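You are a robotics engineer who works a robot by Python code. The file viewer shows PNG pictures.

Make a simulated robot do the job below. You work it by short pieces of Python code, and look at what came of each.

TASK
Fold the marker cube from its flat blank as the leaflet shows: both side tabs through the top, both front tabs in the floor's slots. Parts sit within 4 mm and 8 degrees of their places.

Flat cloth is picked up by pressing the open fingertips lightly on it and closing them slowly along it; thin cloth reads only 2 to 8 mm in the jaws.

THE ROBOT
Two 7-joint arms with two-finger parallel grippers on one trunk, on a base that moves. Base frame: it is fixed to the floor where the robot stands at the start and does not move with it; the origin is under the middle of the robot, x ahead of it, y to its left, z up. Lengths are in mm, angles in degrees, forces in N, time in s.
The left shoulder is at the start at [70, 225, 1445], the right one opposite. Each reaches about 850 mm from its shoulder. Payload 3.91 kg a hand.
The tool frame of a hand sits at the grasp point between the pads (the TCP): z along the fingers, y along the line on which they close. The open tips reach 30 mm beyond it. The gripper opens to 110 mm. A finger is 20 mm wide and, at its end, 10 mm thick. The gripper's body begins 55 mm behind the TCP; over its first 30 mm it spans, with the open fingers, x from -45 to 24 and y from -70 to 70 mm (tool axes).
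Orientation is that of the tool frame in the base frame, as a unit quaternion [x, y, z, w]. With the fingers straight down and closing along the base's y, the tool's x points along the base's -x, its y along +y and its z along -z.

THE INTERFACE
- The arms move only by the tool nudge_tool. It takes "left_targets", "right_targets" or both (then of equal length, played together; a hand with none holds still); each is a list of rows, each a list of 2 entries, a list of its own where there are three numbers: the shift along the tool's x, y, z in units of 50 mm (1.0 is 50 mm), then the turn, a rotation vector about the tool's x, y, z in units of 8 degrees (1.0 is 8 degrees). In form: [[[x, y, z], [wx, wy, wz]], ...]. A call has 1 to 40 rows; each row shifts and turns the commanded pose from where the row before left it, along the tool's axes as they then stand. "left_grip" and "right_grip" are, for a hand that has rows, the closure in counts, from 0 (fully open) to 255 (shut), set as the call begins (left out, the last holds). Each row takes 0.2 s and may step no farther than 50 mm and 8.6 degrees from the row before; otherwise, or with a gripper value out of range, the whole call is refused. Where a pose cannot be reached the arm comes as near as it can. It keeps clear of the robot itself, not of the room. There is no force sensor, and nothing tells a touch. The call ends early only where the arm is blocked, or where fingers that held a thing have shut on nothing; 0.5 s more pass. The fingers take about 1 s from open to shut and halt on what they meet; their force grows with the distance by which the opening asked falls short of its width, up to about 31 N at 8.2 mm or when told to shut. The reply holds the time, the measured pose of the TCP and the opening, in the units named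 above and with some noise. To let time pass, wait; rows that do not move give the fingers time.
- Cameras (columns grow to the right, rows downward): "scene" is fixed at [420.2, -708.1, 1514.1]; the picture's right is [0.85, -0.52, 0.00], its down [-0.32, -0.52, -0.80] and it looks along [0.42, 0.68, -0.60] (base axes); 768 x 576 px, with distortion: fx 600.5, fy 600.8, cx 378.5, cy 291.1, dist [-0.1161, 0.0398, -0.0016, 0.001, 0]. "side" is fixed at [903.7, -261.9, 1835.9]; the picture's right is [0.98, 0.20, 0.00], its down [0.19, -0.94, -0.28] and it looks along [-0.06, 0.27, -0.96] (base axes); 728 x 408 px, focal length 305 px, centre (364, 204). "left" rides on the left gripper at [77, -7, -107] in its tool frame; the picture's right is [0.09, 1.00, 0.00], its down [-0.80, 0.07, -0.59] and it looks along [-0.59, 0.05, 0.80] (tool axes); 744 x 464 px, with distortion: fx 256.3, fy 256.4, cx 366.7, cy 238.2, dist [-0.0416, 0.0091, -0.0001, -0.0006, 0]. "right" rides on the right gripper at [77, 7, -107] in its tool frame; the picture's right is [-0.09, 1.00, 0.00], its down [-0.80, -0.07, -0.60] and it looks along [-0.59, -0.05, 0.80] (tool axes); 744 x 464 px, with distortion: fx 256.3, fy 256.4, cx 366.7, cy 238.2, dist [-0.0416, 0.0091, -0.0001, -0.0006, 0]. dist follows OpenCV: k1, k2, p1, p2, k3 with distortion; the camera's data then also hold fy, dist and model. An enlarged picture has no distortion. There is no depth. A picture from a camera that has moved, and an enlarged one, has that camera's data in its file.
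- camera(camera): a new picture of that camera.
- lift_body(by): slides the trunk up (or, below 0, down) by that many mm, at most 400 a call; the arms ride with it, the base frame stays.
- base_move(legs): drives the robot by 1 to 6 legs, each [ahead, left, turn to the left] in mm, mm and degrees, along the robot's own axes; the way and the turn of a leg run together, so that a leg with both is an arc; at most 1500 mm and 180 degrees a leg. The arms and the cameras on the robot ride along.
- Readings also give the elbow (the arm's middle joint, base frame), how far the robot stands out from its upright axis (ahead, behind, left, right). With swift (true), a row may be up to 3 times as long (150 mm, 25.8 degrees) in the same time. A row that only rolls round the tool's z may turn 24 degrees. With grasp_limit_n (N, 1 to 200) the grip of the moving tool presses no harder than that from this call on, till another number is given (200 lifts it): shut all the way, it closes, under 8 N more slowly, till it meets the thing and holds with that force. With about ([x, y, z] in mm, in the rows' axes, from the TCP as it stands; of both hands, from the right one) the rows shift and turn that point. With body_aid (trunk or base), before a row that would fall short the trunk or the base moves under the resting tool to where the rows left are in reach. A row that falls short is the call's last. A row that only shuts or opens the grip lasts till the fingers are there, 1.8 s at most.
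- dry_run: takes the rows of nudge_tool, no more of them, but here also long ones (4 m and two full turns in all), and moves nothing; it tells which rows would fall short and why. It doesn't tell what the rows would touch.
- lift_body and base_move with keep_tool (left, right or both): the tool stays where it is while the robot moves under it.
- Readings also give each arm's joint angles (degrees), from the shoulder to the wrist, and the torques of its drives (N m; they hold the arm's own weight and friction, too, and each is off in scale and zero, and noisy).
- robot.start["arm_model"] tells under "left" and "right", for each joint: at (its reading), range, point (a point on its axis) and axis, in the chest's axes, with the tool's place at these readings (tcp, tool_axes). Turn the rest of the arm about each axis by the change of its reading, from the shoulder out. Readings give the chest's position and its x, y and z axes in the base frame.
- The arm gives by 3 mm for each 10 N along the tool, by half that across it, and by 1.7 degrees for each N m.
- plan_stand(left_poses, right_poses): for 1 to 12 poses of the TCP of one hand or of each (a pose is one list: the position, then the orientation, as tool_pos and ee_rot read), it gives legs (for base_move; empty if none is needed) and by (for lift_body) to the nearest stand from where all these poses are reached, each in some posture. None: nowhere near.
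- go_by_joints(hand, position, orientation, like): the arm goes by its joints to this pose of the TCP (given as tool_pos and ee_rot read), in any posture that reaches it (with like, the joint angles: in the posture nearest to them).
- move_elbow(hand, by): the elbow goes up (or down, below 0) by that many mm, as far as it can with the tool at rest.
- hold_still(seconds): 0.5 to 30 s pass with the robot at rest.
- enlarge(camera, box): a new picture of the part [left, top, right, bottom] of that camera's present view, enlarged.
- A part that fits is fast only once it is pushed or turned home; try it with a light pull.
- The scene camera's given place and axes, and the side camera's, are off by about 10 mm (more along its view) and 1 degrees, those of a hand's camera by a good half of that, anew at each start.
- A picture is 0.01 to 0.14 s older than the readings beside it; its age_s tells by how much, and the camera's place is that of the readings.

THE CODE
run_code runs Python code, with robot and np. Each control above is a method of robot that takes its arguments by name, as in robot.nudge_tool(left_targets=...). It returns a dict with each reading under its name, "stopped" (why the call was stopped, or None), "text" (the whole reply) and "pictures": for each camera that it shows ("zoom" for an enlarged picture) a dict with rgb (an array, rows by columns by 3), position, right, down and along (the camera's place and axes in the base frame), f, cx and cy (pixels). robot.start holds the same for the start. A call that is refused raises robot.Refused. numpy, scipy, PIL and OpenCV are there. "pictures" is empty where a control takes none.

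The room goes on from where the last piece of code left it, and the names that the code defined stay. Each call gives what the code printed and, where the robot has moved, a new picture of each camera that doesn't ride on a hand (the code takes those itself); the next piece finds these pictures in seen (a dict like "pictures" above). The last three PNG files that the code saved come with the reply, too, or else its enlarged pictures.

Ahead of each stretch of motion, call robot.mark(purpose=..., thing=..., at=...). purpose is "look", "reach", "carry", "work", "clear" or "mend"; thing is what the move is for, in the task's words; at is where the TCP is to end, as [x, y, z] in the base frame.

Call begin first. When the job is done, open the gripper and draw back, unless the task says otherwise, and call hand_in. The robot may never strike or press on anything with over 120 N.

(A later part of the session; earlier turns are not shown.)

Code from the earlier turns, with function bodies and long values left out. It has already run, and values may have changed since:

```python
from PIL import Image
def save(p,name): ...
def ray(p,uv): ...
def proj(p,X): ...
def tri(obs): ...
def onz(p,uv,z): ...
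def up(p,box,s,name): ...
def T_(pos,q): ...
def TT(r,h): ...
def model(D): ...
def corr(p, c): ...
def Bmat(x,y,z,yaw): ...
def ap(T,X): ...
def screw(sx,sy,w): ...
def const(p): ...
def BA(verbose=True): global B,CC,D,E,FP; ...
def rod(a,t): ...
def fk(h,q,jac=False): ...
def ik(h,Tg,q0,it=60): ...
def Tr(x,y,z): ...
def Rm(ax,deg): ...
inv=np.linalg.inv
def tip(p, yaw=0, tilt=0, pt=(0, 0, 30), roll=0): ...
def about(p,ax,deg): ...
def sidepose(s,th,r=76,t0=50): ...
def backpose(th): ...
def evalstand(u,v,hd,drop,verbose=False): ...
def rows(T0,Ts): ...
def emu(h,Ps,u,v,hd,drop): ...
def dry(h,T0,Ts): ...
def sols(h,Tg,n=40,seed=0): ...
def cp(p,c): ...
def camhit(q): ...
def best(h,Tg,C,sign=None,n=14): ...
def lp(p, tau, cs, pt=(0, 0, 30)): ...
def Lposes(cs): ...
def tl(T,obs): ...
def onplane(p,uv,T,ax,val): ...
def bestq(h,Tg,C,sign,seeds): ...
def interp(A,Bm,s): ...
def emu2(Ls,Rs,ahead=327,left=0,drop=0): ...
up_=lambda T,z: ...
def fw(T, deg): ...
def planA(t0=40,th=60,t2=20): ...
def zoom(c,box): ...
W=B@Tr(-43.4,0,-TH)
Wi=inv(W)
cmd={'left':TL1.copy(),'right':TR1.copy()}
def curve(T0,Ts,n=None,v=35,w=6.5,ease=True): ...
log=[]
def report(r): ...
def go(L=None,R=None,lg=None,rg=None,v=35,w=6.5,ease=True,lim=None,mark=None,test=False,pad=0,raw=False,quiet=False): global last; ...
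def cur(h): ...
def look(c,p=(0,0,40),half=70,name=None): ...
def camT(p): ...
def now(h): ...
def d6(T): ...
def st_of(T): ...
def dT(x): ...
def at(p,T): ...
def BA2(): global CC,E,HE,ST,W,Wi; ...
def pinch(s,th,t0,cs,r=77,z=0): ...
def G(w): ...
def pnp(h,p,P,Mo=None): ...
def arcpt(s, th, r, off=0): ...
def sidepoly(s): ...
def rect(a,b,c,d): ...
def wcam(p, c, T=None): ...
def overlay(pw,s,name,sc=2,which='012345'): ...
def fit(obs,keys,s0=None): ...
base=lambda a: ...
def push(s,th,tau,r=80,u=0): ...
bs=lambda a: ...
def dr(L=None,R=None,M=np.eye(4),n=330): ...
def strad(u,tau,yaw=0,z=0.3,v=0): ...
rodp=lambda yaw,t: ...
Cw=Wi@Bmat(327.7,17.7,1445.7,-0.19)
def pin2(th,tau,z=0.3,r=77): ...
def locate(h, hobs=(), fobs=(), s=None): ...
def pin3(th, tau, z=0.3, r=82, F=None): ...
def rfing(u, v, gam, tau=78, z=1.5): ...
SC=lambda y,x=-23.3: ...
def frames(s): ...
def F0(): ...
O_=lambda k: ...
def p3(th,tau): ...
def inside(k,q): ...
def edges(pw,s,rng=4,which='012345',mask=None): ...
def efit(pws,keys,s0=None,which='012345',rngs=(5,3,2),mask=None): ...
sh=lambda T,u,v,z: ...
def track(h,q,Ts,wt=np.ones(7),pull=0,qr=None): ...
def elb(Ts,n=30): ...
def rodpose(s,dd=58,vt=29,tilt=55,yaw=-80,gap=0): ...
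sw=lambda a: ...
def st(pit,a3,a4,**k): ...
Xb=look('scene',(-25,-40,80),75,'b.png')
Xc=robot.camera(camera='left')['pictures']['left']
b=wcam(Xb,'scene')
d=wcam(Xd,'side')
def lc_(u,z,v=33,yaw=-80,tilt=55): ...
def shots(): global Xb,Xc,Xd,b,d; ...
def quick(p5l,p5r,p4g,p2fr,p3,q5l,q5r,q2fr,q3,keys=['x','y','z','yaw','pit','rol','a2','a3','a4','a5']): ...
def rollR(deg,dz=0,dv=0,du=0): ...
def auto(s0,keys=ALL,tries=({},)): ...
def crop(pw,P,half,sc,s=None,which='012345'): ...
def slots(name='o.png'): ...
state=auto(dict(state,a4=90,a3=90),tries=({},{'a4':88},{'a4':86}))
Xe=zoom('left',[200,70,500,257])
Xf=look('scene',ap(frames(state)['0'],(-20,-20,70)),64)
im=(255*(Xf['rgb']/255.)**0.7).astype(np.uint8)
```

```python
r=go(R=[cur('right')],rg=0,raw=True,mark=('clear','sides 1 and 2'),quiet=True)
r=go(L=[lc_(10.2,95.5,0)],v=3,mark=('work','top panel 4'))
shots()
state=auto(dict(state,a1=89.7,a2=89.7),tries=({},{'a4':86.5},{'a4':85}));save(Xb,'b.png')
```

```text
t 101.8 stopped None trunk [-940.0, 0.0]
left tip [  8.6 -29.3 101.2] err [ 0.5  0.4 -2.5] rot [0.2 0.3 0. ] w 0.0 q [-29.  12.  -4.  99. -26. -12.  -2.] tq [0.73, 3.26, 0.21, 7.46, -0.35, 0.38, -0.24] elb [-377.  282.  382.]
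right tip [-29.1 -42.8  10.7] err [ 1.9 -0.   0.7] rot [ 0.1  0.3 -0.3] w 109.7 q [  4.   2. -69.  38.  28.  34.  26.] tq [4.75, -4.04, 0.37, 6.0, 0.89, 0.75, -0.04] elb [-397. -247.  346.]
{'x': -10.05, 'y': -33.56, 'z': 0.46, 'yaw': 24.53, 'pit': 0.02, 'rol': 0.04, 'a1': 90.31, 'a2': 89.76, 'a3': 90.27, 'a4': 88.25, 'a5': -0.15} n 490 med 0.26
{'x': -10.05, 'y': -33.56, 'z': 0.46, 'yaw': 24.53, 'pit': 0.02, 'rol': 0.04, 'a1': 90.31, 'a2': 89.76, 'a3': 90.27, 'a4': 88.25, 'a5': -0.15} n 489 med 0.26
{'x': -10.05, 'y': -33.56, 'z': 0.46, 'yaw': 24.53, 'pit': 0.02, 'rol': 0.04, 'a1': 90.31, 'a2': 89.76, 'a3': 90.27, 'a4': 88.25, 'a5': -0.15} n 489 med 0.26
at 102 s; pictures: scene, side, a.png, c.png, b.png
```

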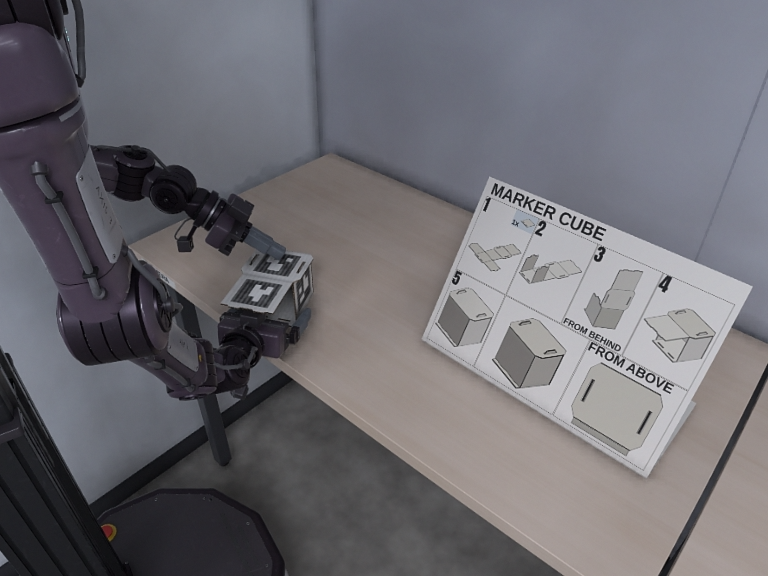

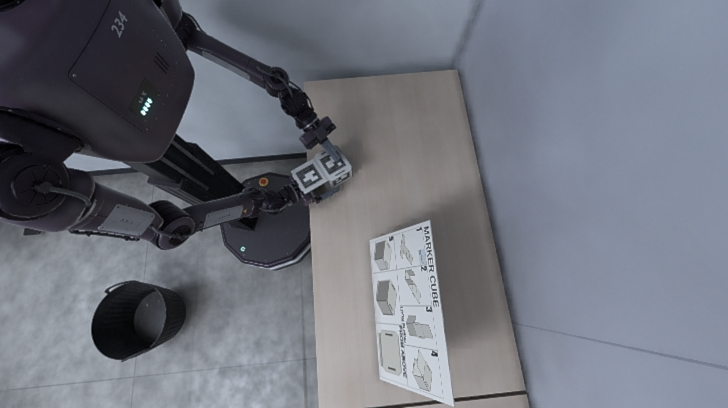

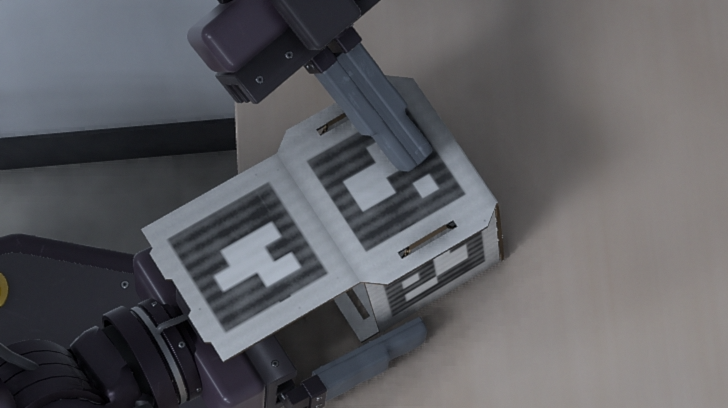

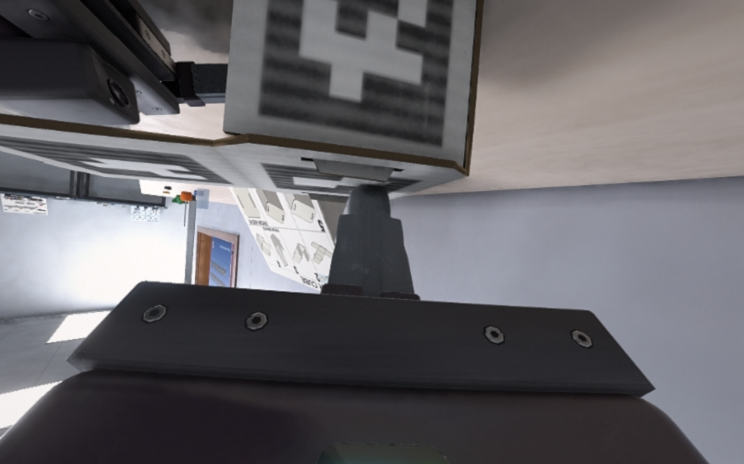

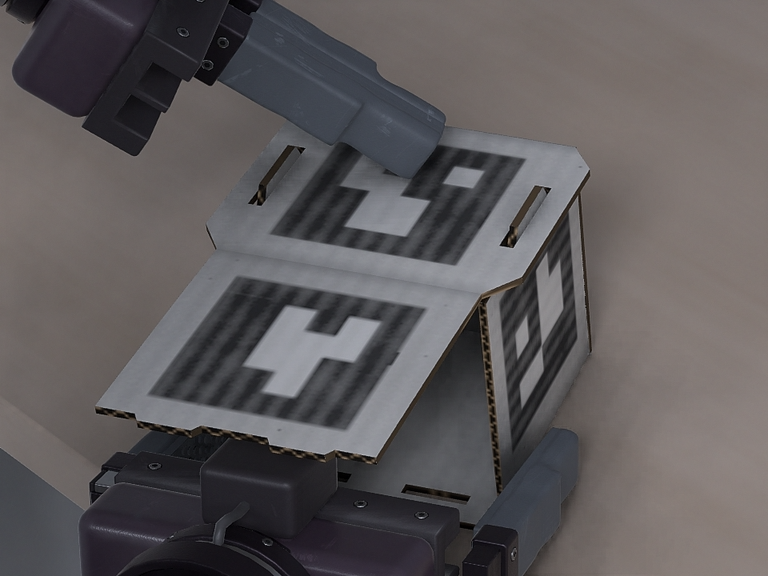

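```python
Fx=F0()
H5=ap(inv(Fx)@frames(dict(state,z=0))['4'],(225,0,1.5));print(H5)
def f5(th,tau,dl=72,gap=0,dz=0):
    t=np.radians(th);e=np.array([-np.cos(t),0,-np.sin(t)]);n=np.array([-np.sin(t),0,np.cos(t)])
    if th<=tau: return Fx@tip(H5+dl*e+(1.5+gap)*n+[0,0,dz],0,tau,(10,0,30))
    return Fx@tip(H5+(dl-20)*e+(1.5+gap)*n+[0,0,dz],0,tau,(-10,0,30))
Rw=[Fx@tip((-60,0,13),0,78),Fx@tip((-92,0,30),0,76),Fx@tip((-105,0,70),0,62),f5(-1,48,gap=9)]
R5=[f5(t,48+22*min(t,70)/70) for t in np.linspace(0,80,9)]
print(dr(R=Rw+R5+[f5(91,70)]))
P=go(R=Rw,v=18,test=True)
for a in P['right']: print(ap(inv(Fx)@Wi@a,[(0,0,30),(-45,0,-61),(-24,0,-55),(24,0,-55)]).round(0).ravel())
```

```text
[-45.37  -0.07  93.85]
every row is in reach
13 every row is in reach
[ -31.    0.   10. -111.   -0.   73. -110.   -0.   51. -119.   -0.    4.]
[ -42.    0.   11. -122.   -0.   74. -120.   -0.   52. -130.   -0.    5.]
[ -54.    0.   12. -134.   -0.   75. -133.   -0.   53. -143.   -0.    6.]
[ -68.   -0.   15. -148.    0.   78. -146.    0.   56. -156.    0.   10.]
[ -83.   -0.   22. -162.    0.   87. -161.    0.   65. -172.    0.   18.]
[ -93.    0.   32. -170.    0.   98. -170.    0.   77. -182.    0.   30.]
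[ -99.    0.   45. -171.    0.  116. -172.    0.   94. -187.    0.   49.]
[-103.    0.   59. -168.    0.  138. -171.    0.  116. -190.    0.   72.]
[-106.   -0.   73. -163.   -0.  156. -168.   -0.  135. -192.   -0.   93.]
[-108.   -0.   85. -159.   -0.  173. -166.   -0.  152. -192.   -0.  112.]
[-109.   -0.   96. -155.   -0.  187. -163.   -0.  167. -192.   -0.  128.]
[-110.   -0.  106. -151.   -0.  199. -160.   -0.  179. -191.   -0.  142.]
[-110.   -0.  113. -148.   -0.  207. -158.   -0.  188. -190.   -0.  152.]
at 102 s; pictures: scene, side
```

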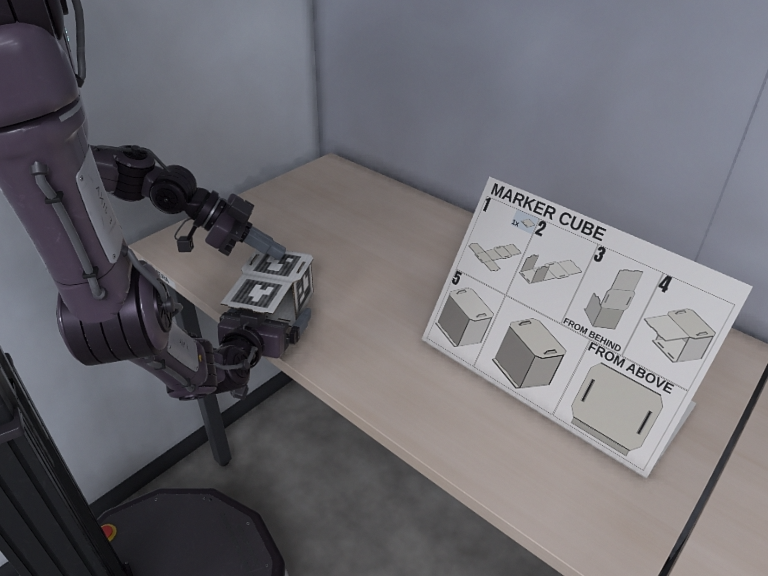

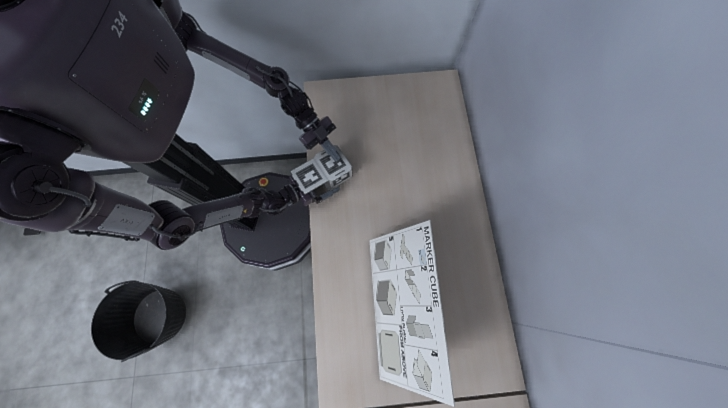

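```python
r=go(R=Rw,L=[lc_(10.2,91.5,0)],v=18,mark=('reach','front panel 5','right'),quiet=True)
r=go(R=[f5(-1,48,gap=6)],rg=G(30),pad=3,raw=True,quiet=True)
r=go(R=R5,v=10,mark=('work','front panel 5'))
shots()
state=auto(dict(state,a5=81.5),tries=({},{'a5':80},{'a5':83}));save(Xb,'b.png')
Xr=zoom('right',[220,130,520,317]);save(Xr,'c.png')
```

```text
t 109.6 stopped None trunk [-940.0, 0.0]
left tip [  8.4 -30.   99.5] err [ 0.3 -0.3 -0.2] rot [-0.  -0.   0.1] w 0.0 q [-29.  12.  -4.  99. -26. -12.  -2.] tq [0.51, 3.12, 0.07, 6.02, -0.25, 0.05, -0.27] elb [-374.  279.  380.]
right tip [-63.5 -57.1  34.5] err [0.4 1.2 1. ] rot [ 0.   0.3 -0.3] w 30.3 q [ -0.  18. -72.  66.  26.  14.  23.] tq [3.69, -1.95, 0.67, 6.86, 0.39, 0.48, -0.04] elb [-443. -314.  353.]
{'x': -3.63, 'y': -30.55, 'z': 0.27, 'yaw': 24.32, 'pit': 0.14, 'rol': 0.09, 'a1': 90.26, 'a2': 89.77, 'a3': 90.27, 'a4': 90.08, 'a5': 71.63} n 448 med 0.22
{'x': -3.62, 'y': -30.55, 'z': 0.27, 'yaw': 24.32, 'pit': 0.13, 'rol': 0.09, 'a1': 90.26, 'a2': 89.77, 'a3': 90.27, 'a4': 90.08, 'a5': 71.63} n 449 med 0.22
{'x': -3.63, 'y': -30.55, 'z': 0.27, 'yaw': 24.32, 'pit': 0.14, 'rol': 0.09, 'a1': 90.26, 'a2': 89.77, 'a3': 90.27, 'a4': 90.08, 'a5': 71.63} n 448 med 0.22
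at 110 s; pictures: scene, side, a.png, b.png, c.png
```

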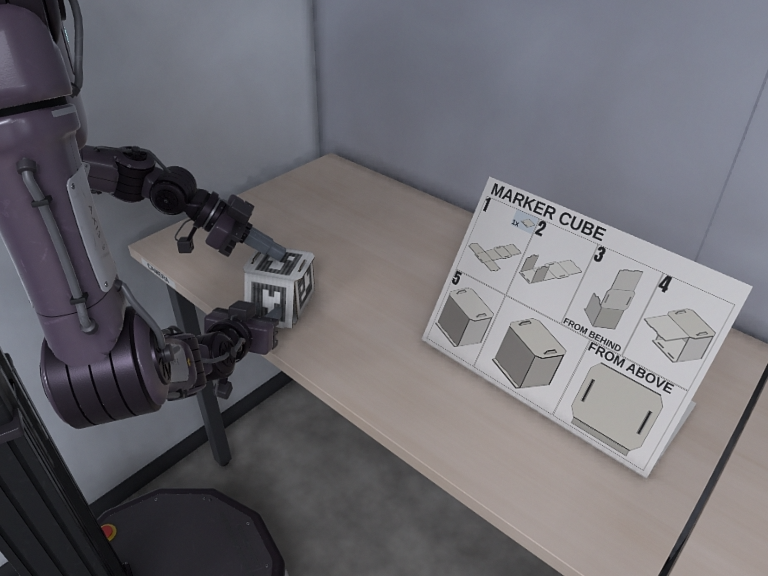

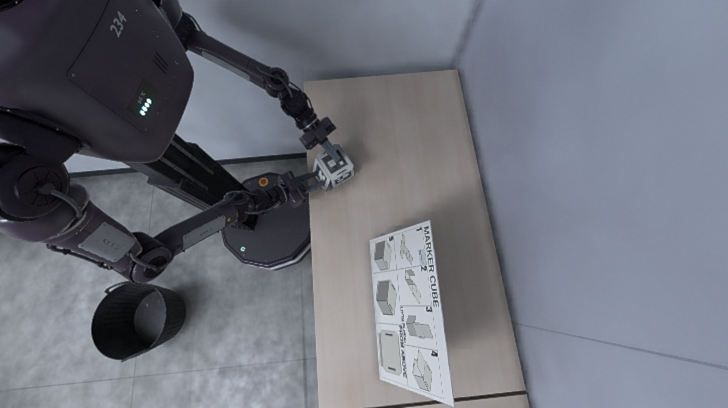

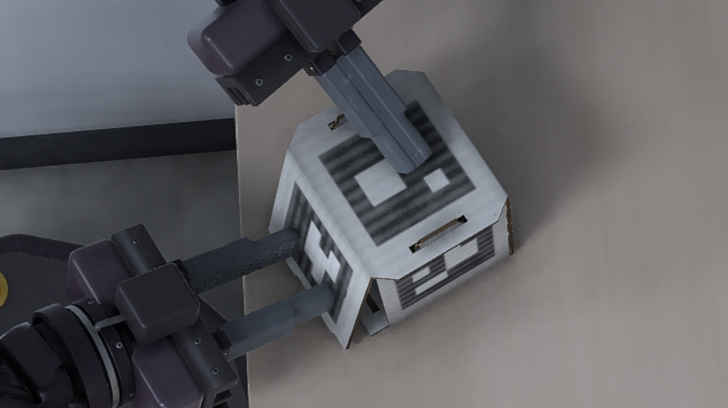

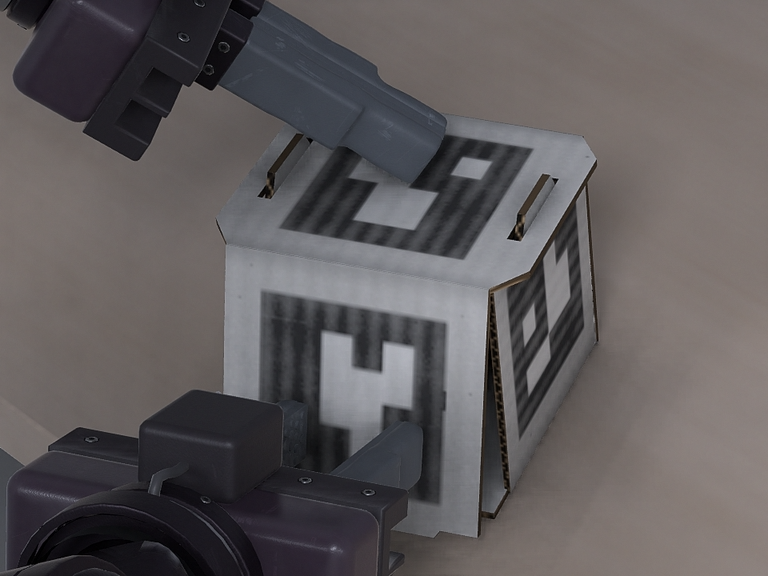

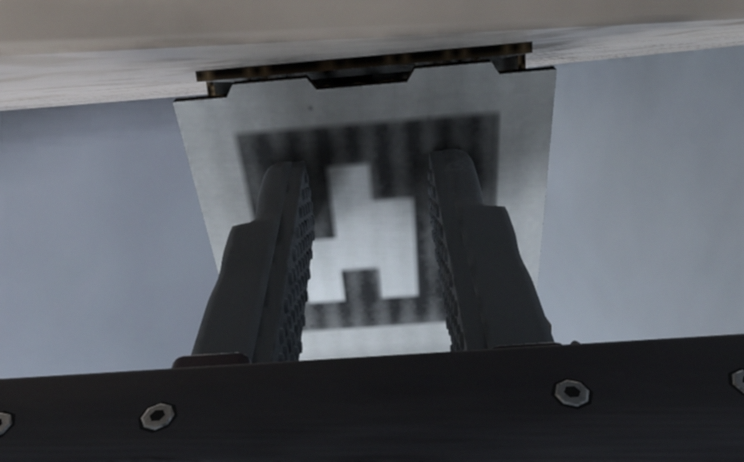

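```python
Fx=F0();H5=ap(inv(Fx)@frames(dict(state,z=0))['4'],(225,0,1.5));print(H5)
Tq=locate('right',[],[(b,SC(46),(92,439)),(b,SC(-25.4),(304.5,480)),(b,SC(-46),(369,492)),(d,SC(46),(135,241)),(d,SC(-25.4),(197,339.5)),(d,SC(-46),(215,368))])
cmd['right']=W@Tq
print(ap(inv(frames(state)['5'])@Tq,[(-10,20,30),(10,20,30),(-10,-20,30)])-[225,0,0])
r=go(L=[lc_(10.2,88.3,0)],raw=True,mark=('work','front panel 5'),quiet=True)
r=go(R=[f5(78,70,dl=73),f5(85,70,dl=73)],v=3,mark=('work','front panel 5'))
shots()
state=auto(dict(state,a5=82),tries=({},{'a5':84},{'a5':80}));save(Xb,'b.png')
Xr=zoom('right',[220,130,520,317]);save(Xr,'c.png')
```

```text
[-45.21  -0.15  91.16]
locate rms 0.81 tip err [0.2  0.58 0.9 ] rot [ 0.02  0.37 -0.27]
[[ 50.63  20.09  -0.07]
 [ 70.61  20.12  -0.83]
 [ 50.69 -19.91  -0.09]]
t 111.4 stopped None trunk [-940.0, 0.0]
left tip [  9.  -31.7 101.4] err [ 0.8 -2.   4.9] rot [-0.2 -0.3  0.1] w 0.0 q [-29.  12.  -4.  98. -26. -11.  -2.] tq [-1.03, 3.5, -0.19, 3.44, -0.23, -0.85, -0.27] elb [-374.  281.  378.]
right tip [-55.4 -54.9  30. ] err [-2.  -1.7  0.9] rot [-0.   0.4 -0. ] w 30.5 q [  1.  16. -72.  63.  26.  15.  24.] tq [6.19, -3.93, 1.38, 6.96, 0.46, 0.69, 0.01] elb [-435. -308.  351.]
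{'x': -3.37, 'y': -30.4, 'z': 0.24, 'yaw': 24.32, 'pit': 0.2, 'rol': 0.11, 'a1': 90.29, 'a2': 89.75, 'a3': 90.25, 'a4': 90.19, 'a5': 82.0} n 438 med 0.21
{'x': -3.37, 'y': -30.4, 'z': 0.24, 'yaw': 24.32, 'pit': 0.2, 'rol': 0.11, 'a1': 90.29, 'a2': 89.75, 'a3': 90.25, 'a4': 90.19, 'a5': 82.0} n 438 med 0.21
{'x': -3.37, 'y': -30.4, 'z': 0.24, 'yaw': 24.32, 'pit': 0.2, 'rol': 0.11, 'a1': 90.29, 'a2': 89.75, 'a3': 90.25, 'a4': 90.19, 'a5': 82.0} n 438 med 0.21
at 111 s; pictures: scene, side, a.png, b.png, c.png
```

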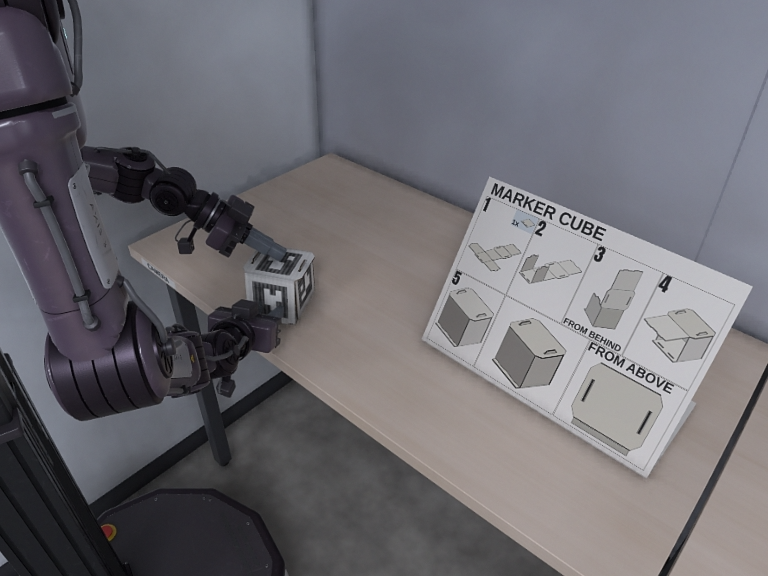

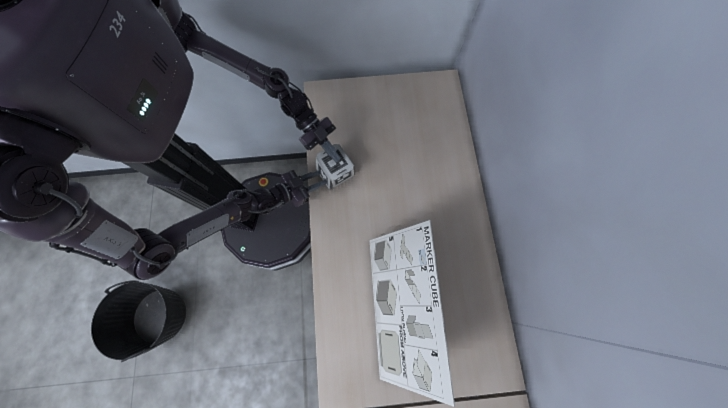

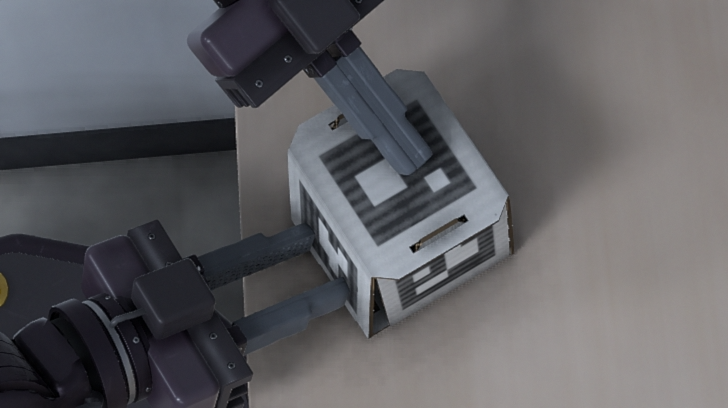

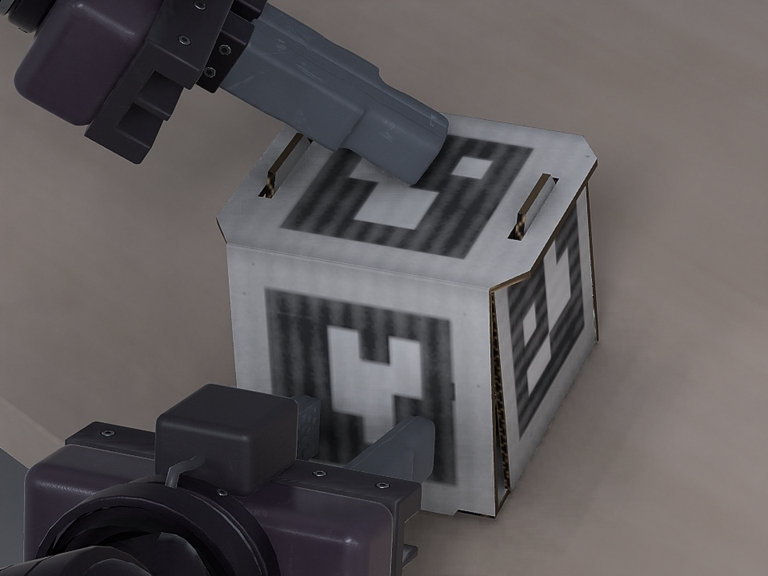

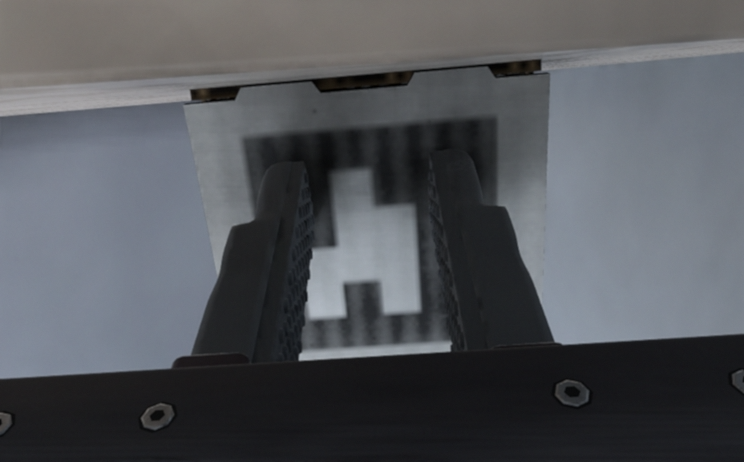

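```python
Fx=F0();H5=ap(inv(Fx)@frames(dict(state,z=0,pit=0))['4'],(225,0,1.5))
def ltab(z,tau=20,u=-2): return Fx@tip((u,0,z),0,tau,(10,0,30))
for tau in(10,20,30):
    Lw=[up_(cur('left'),14),Fx@tip((8,0,122),-45,38),ltab(107,tau)]
    elb(Lw)
    print(tau,dr(L=Lw+[ltab(95,tau)]*3+[ltab(88,tau,-25)],R=[f5(36,55)]*4+[f5(60,65,dl=55),f5(90,72,dl=48),f5(90,72,dl=48)]))
```

```text
max elbow v 282 max J5 v 172 [ -4. -22. -14.  89.  81. -59. -24.]
10 every row is in reach
max elbow v 282 max J5 v 172 [-10. -22. -19.  91.  74. -47. -15.]
20 every row is in reach
max elbow v 282 max J5 v 172 [-15. -22. -23.  91.  70. -34.  -8.]
30 every row is in reach
at 111 s; pictures: scene, side
```

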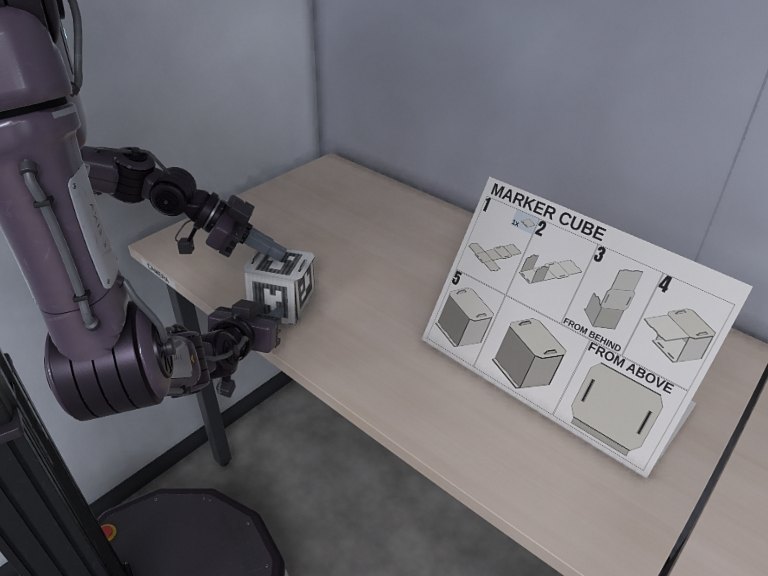

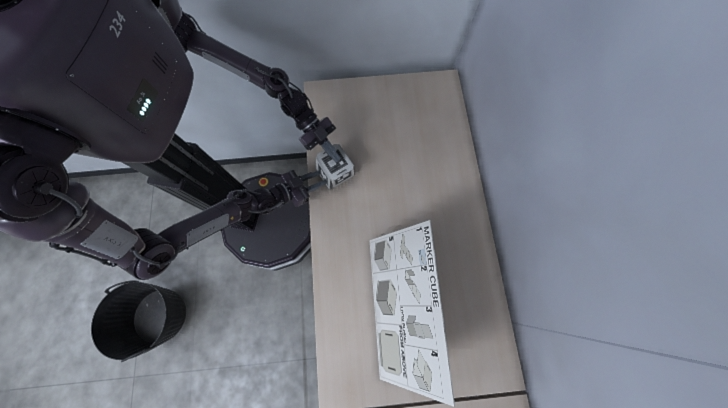

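```python
r=go(R=[f5(70,68,dl=73),f5(50,62,dl=70),f5(33,58,dl=62,gap=2)],v=12,mark=('mend','front panel 5'),quiet=True)
Lw=[up_(cur('left'),16),Fx@tip((8,0,128),-45,38),ltab(105,20)]
P=go(L=Lw,v=20,test=True)
print([ap(inv(Fx)@Wi@a,[(10,50,30),(10,-50,30)])[:,2].min().round(0) for a in P['left']])
r=go(L=[p_ for p_ in [Wi@a for a in P['left'][:3]]],raw=True,mark=('mend','side tabs'),quiet=True)
r=go(L=[Wi@a for a in P['left'][3:]],raw=True,lg=G(83),mark=('mend','side tabs'))
shots()
state=auto(dict(state,a5=39),tries=({},{'a5':41},{'a5':37}));save(Xb,'b.png')
```

```text
19 every row is in reach
[np.float64(98.0), np.float64(105.0), np.float64(108.0), np.float64(112.0), np.float64(115.0), np.float64(117.0), np.float64(119.0), np.float64(121.0), np.float64(122.0), np.float64(122.0), np.float64(121.0), np.float64(120.0), np.float64(119.0), np.float64(117.0), np.float64(114.0), np.float64(112.0), np.float64(110.0), np.float64(107.0), np.float64(105.0)]
t 118.5 stopped None trunk [-940.0, 0.0]
left tip [  2.5 -25.9 108.4] err [-0.8  1.4 -0.1] rot [ 0.1  0.2 -0.1] w 83.0 q [ -5.  -6. -34.  90.  81. -62.  -3.] tq [5.38, -2.9, -2.14, 7.03, -0.33, 0.06, -0.28] elb [-296.  140.  348.]
right tip [-88.3 -68.9  69.1] err [0.7 0.4 0.7] rot [-0.2  0.1  0.5] w 30.5 q [ -1.  29. -74.  89.  23.  -9.  21.] tq [3.94, 0.02, 1.66, 8.18, 0.64, 0.72, -0.07] elb [-467. -368.  374.]
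{'x': -3.12, 'y': -30.27, 'z': 0.39, 'yaw': 24.24, 'pit': 0.04, 'rol': 0.08, 'a1': 90.28, 'a2': 89.69, 'a3': 90.28, 'a4': 90.18, 'a5': 40.46} n 439 med 0.21
{'x': -3.12, 'y': -30.27, 'z': 0.39, 'yaw': 24.24, 'pit': 0.04, 'rol': 0.08, 'a1': 90.28, 'a2': 89.69, 'a3': 90.28, 'a4': 90.18, 'a5': 40.46} n 439 med 0.21
{'x': -3.12, 'y': -30.27, 'z': 0.39, 'yaw': 24.24, 'pit': 0.04, 'rol': 0.08, 'a1': 90.28, 'a2': 89.69, 'a3': 90.28, 'a4': 90.18, 'a5': 40.46} n 440 med 0.21
at 119 s; pictures: scene, side, a.png, c.png, b.png
```

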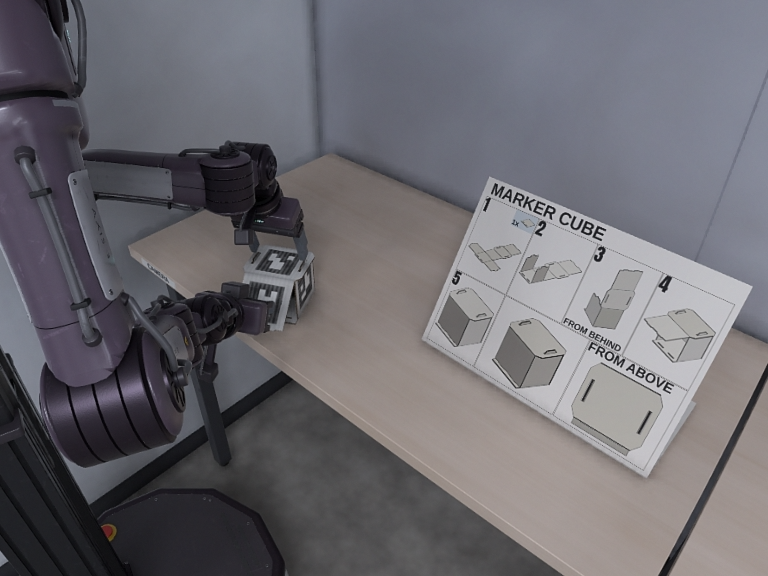

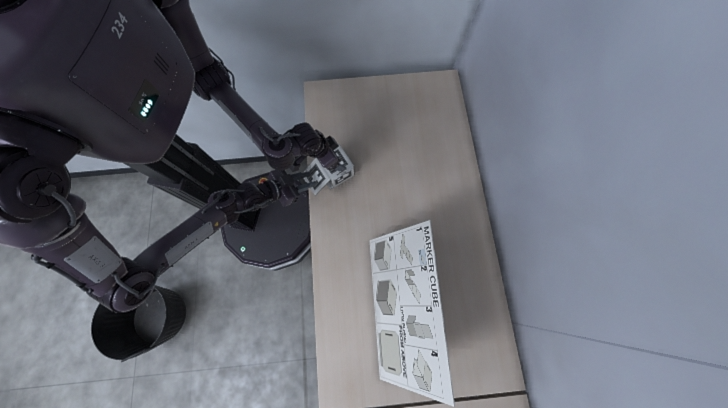

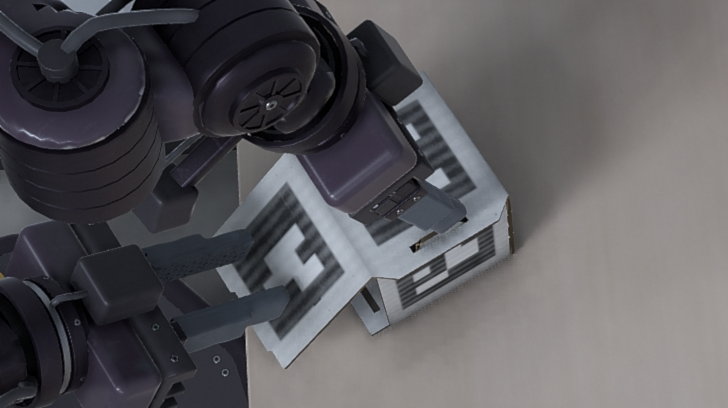

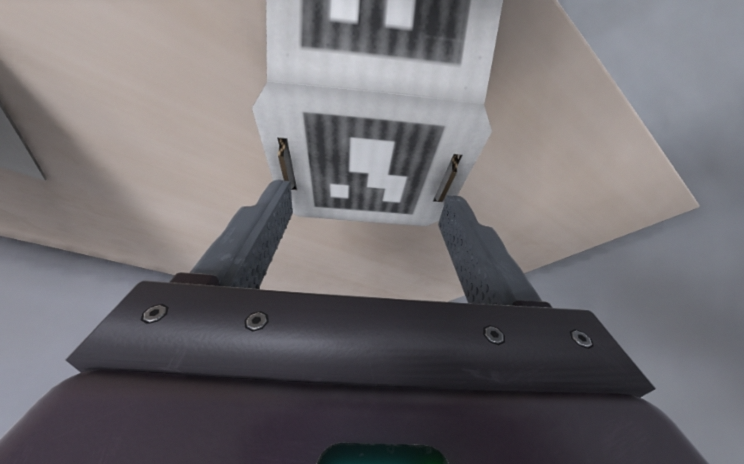

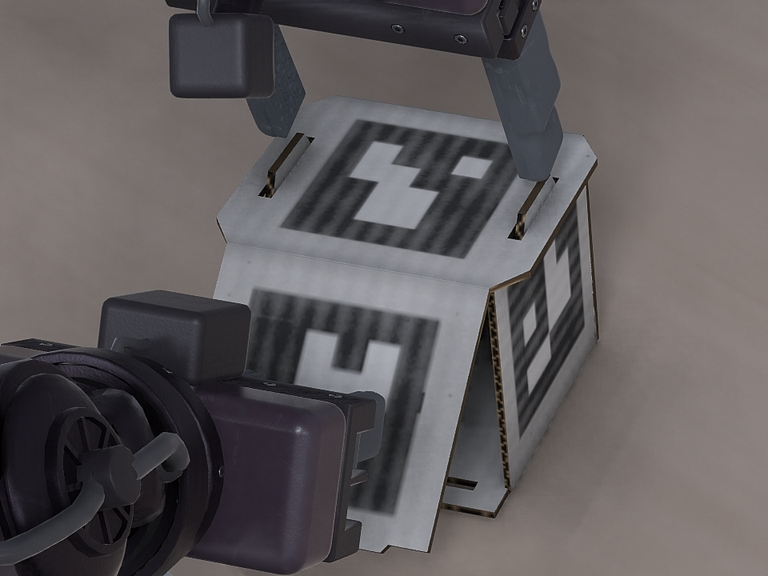

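```python
Fx=F0()
Tl=locate('left',[(Xc,'4',O_('4h'),(252,107)),(Xc,'4',O_('4c'),(491,131))],[(b,SC(-25.4,23.3),(397.5,28)),(b,SC(-46,23.3),(460.5,38.5)),(b,(10,41.5,30),(286,137)),(b,(-10,41.5,30),(305,93))])
print(ap(inv(Fx)@Tl,[(10,41.5,30),(10,-41.5,30)]))
cmd['left']=W@Tl
r=go(L=[ltab(94.3,20,u=-3)],v=4,mark=('work','side tabs'))
r=go(R=[f5(45,60,dl=58),f5(62,67,dl=54),f5(78,72,dl=52)],v=6,mark=('work','front panel 5'))
shots()
state=auto(dict(state,a5=77),tries=({},{'a5':79},{'a5':75}));save(Xb,'b.png')
Xr=zoom('right',[200,100,540,312]);save(Xr,'c.png')
```

```text
locate rms 0.73 tip err [-0.24  1.13  1.04] rot [ 0.19  0.27 -0.08]
[[ -2.04  42.64 106.28]
 [ -2.05 -40.36 105.86]]
t 119.5 stopped None trunk [-940.0, 0.0]
left tip [  3.4 -28.1 100.7] err [ 0.7 -0.5  3. ] rot [ 0.  -0.2 -0. ] w 82.8 q [ -6.  -7. -34.  89.  77. -61.  -0.] tq [1.54, -3.76, -2.77, 2.1, -0.7, -1.3, -0.06] elb [-304.  140.  348.]
right tip [-88.2 -69.4  68.4] err [ 0.8 -0.2 -0.1] rot [-0.2  0.1  0.4] w 30.5 q [ -1.  29. -74.  89.  23.  -9.  21.] tq [4.5, -1.04, 1.65, 7.57, 0.47, 0.78, 0.03] elb [-467. -369.  375.]
t 122.0 stopped None trunk [-940.0, 0.0]
left tip [  3.7 -28.5 100.7] err [ 1.  -0.9  3. ] rot [ 0.1 -0.2 -0.1] w 82.7 q [ -6.  -7. -34.  89.  77. -61.  -0.] tq [1.33, -3.48, -2.84, 2.75, -0.79, -1.27, -0.09] elb [-300.  142.  348.]
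right tip [-55.4 -54.1  50.4] err [-0.7 -0.5  0.1] rot [ 0.1 -0.1  0.3] w 30.5 q [  0.  18. -73.  67.  27.  15.  24.] tq [5.12, -3.24, 1.62, 7.59, 0.87, 0.94, 0.02] elb [-439. -319.  355.]
{'x': -3.07, 'y': -30.69, 'z': 0.17, 'yaw': 24.29, 'pit': 0.16, 'rol': 0.08, 'a1': 90.7, 'a2': 89.41, 'a3': 90.16, 'a4': 90.13, 'a5': 76.24} n 367 med 0.17
{'x': -3.07, 'y': -30.69, 'z': 0.17, 'yaw': 24.29, 'pit': 0.16, 'rol': 0.08, 'a1': 90.7, 'a2': 89.41, 'a3': 90.16, 'a4': 90.13, 'a5': 76.24} n 367 med 0.17
{'x': -3.07, 'y': -30.69, 'z': 0.17, 'yaw': 24.29, 'pit': 0.16, 'rol': 0.08, 'a1': 90.7, 'a2': 89.41, 'a3': 90.16, 'a4': 90.13, 'a5': 76.24} n 367 med 0.17
at 122 s; pictures: scene, side, a.png, b.png, c.png
```

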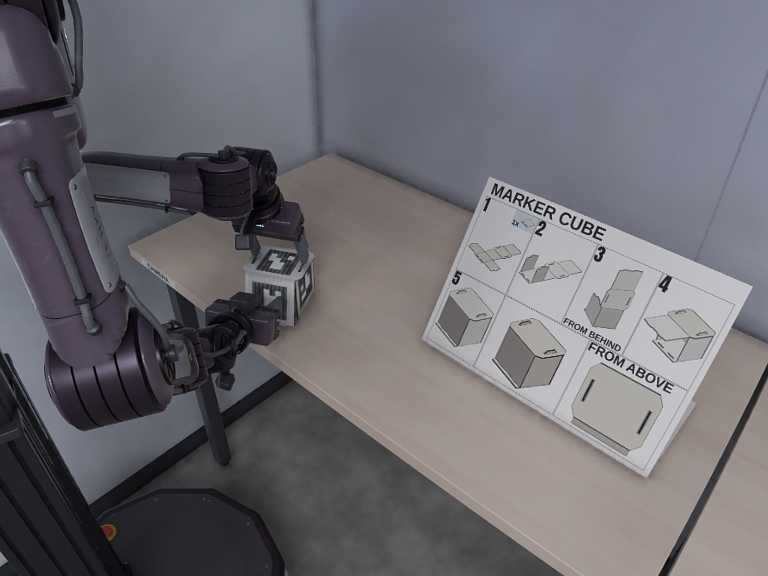

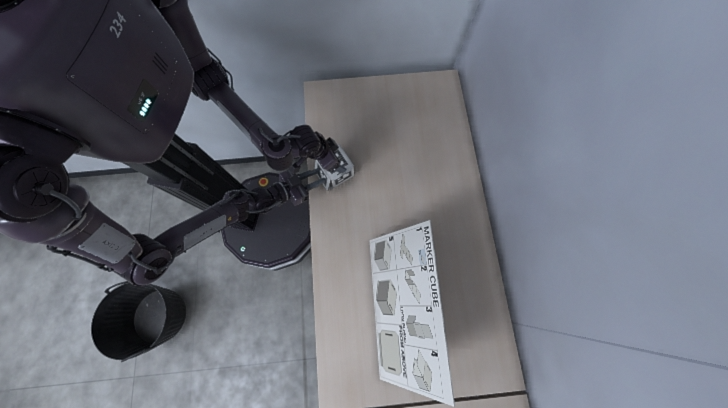

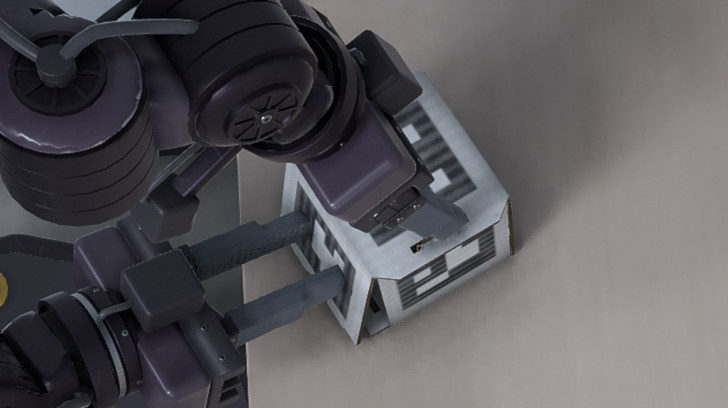

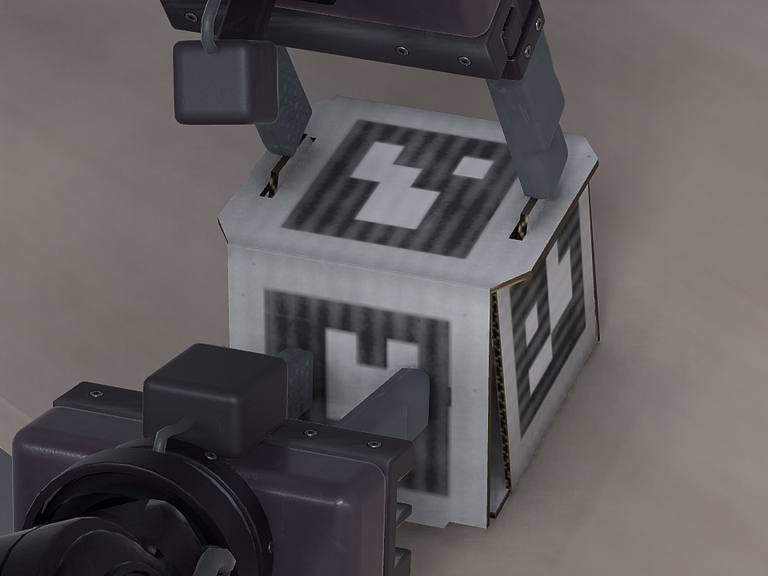

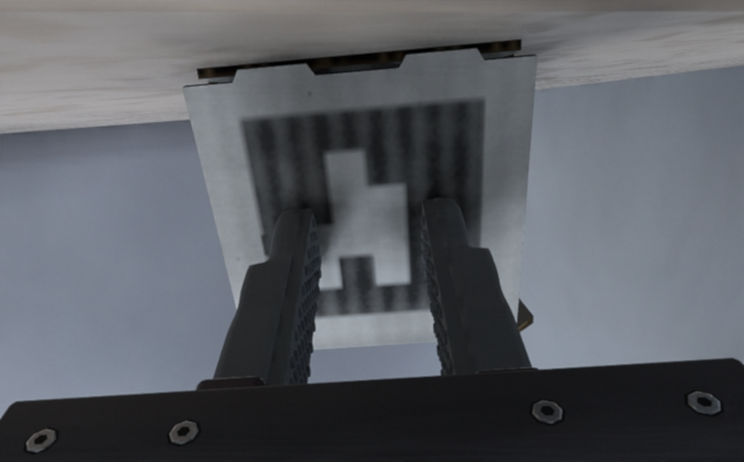

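```python
def shx(T,u,v,z): return Fx@Tr(u,v,z)@inv(Fx)@T
R0_=cur('right')
r=go(R=[shx(R0_,3.5,0,-.5),shx(R0_,7,0,0),shx(R0_,8,0,3),shx(R0_,8.5,0,7)],L=[shx(cur('left'),0,0.8,-0.5)],v=2,mark=('work','front tabs into the floor slots','right'))
shots()
state=auto(dict(state,a5=82),tries=({},{'a5':85,'a4':88},{'a5':88,'a4':88},{'a5':91,'a4':88}));save(Xb,'b.png')
Xr=zoom('right',[200,100,540,312]);save(Xr,'c.png')
```

```text
t 124.2 stopped None trunk [-940.0, 0.0]
left tip [  5.2 -28.5 101.8] err [ 2.8 -1.6  4.6] rot [ 0.2 -0.7  0.3] w 82.7 q [ -6.  -7. -34.  89.  77. -60.   0.] tq [-0.74, -3.29, -3.13, 1.59, -0.36, -1.99, -0.18] elb [-301.  140.  348.]
right tip [-50.3 -52.1  56.5] err [-3.4 -1.9 -0.8] rot [-0.2  0.4  0.2] w 30.5 q [  1.  18. -73.  69.  27.  13.  23.] tq [8.32, -5.05, 2.29, 10.3, 1.23, 1.66, -0.02] elb [-442. -316.  352.]
{'x': -2.26, 'y': -30.85, 'z': 0.32, 'yaw': 24.52, 'pit': 0.24, 'rol': 0.02, 'a1': 90.68, 'a2': 89.39, 'a3': 89.42, 'a4': 90.05, 'a5': 82.39} n 386 med 0.2
{'x': -2.25, 'y': -30.85, 'z': 0.32, 'yaw': 24.52, 'pit': 0.24, 'rol': 0.02, 'a1': 90.68, 'a2': 89.39, 'a3': 89.42, 'a4': 90.05, 'a5': 82.39} n 386 med 0.2
{'x': -2.26, 'y': -30.85, 'z': 0.3, 'yaw': 24.52, 'pit': 0.25, 'rol': 0.01, 'a1': 90.67, 'a2': 89.4, 'a3': 89.42, 'a4': 90.04, 'a5': 82.4} n 381 med 0.21
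{'x': -2.08, 'y': -30.62, 'z': 0.71, 'yaw': 24.34, 'pit': 0.11, 'rol': 0.09, 'a1': 90.8, 'a2': 89.27, 'a3': 89.67, 'a4': 90.03, 'a5': 90.95} n 345 med 0.34
at 124 s; pictures: scene, side, a.png, b.png, c.png
```

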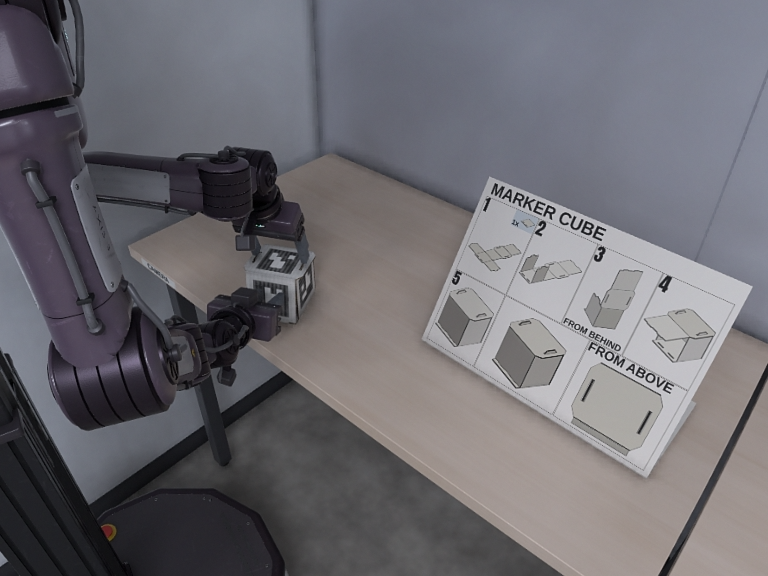

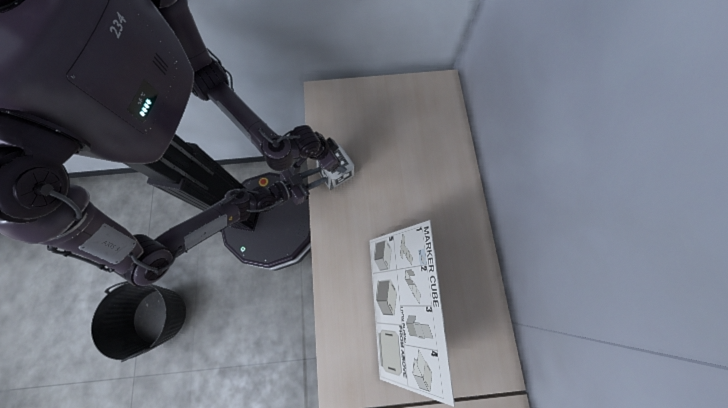

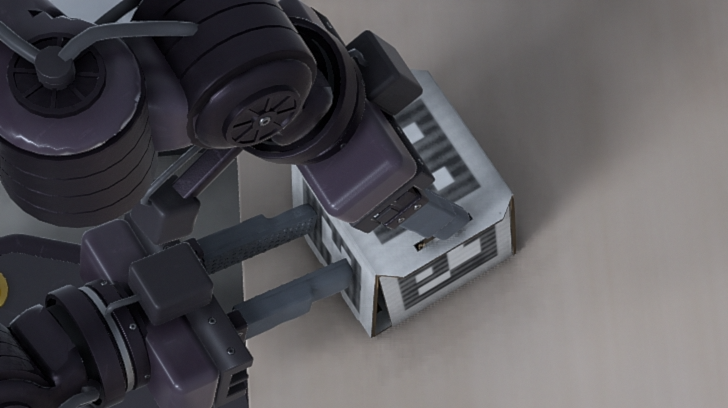

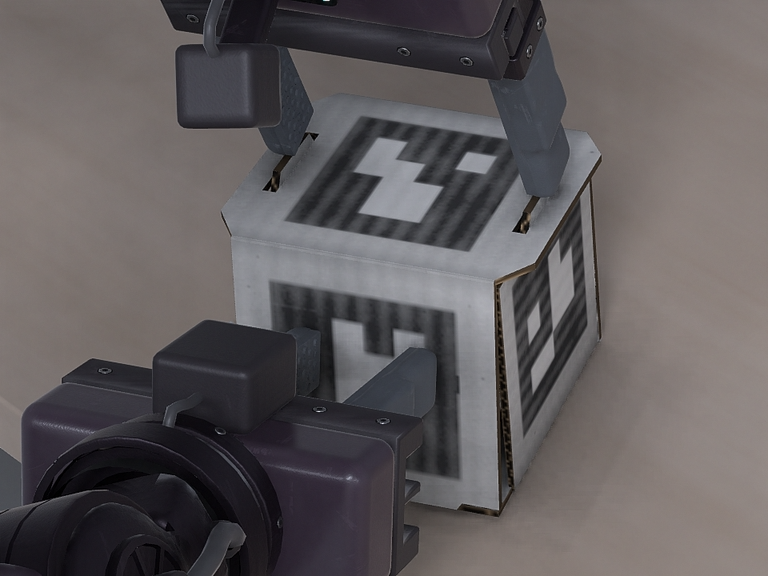

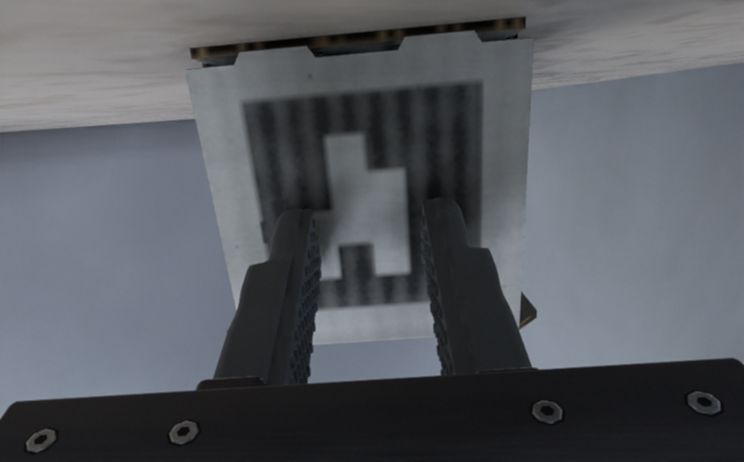

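```python
def force(h,r1,r0):
    T,pts,J=fk(h,r1[h+'_joint angles'],True);ax=J[3:].T/200
    Jv=np.cross(ax,ap(T,(0,0,30))-pts)/1000;dt=np.array(r1[h+'_joint torques'])-np.array(r0[h+'_joint torques'])
    w=1/np.array([.5,.5,.3,.4,.12,.12,.05]);f=np.linalg.lstsq(Jv*w[:,None],dt*w,rcond=None)[0]
    return (inv(Fx)@Cw)[:3,:3]@f
print('R (added to the spring load)',force('right',log[-1][0],log[-2][0]))
print('L',force('left',log[-1][0],log[-4][0]),force('left',log[-2][0],log[-4][0]))
F=frames(state);print('tab inner corner',ap(inv(F['0'])@F['5'],(316.4,20,3)))
lr=wcam(Xr,'right');sr=efit([lr],['x','y','z','a5'],which='05',rngs=(8,5,3));overlay(lr,sr,'a.png',which='05')
Xr2=zoom('right',[270,95,450,207]);save(Xr2,'c.png')
```

```text
R (added to the spring load) [4.26 0.07 2.57]
L [ -4.56  -0.54 -14.73] [ -1.7   -2.84 -13.7 ]
tab inner corner [-55.54  20.     1.64]
{'x': -1.37, 'y': -29.47, 'z': -0.03, 'a5': 81.72} n 77 med 0.15
at 124 s; pictures: a.png, c.png
```

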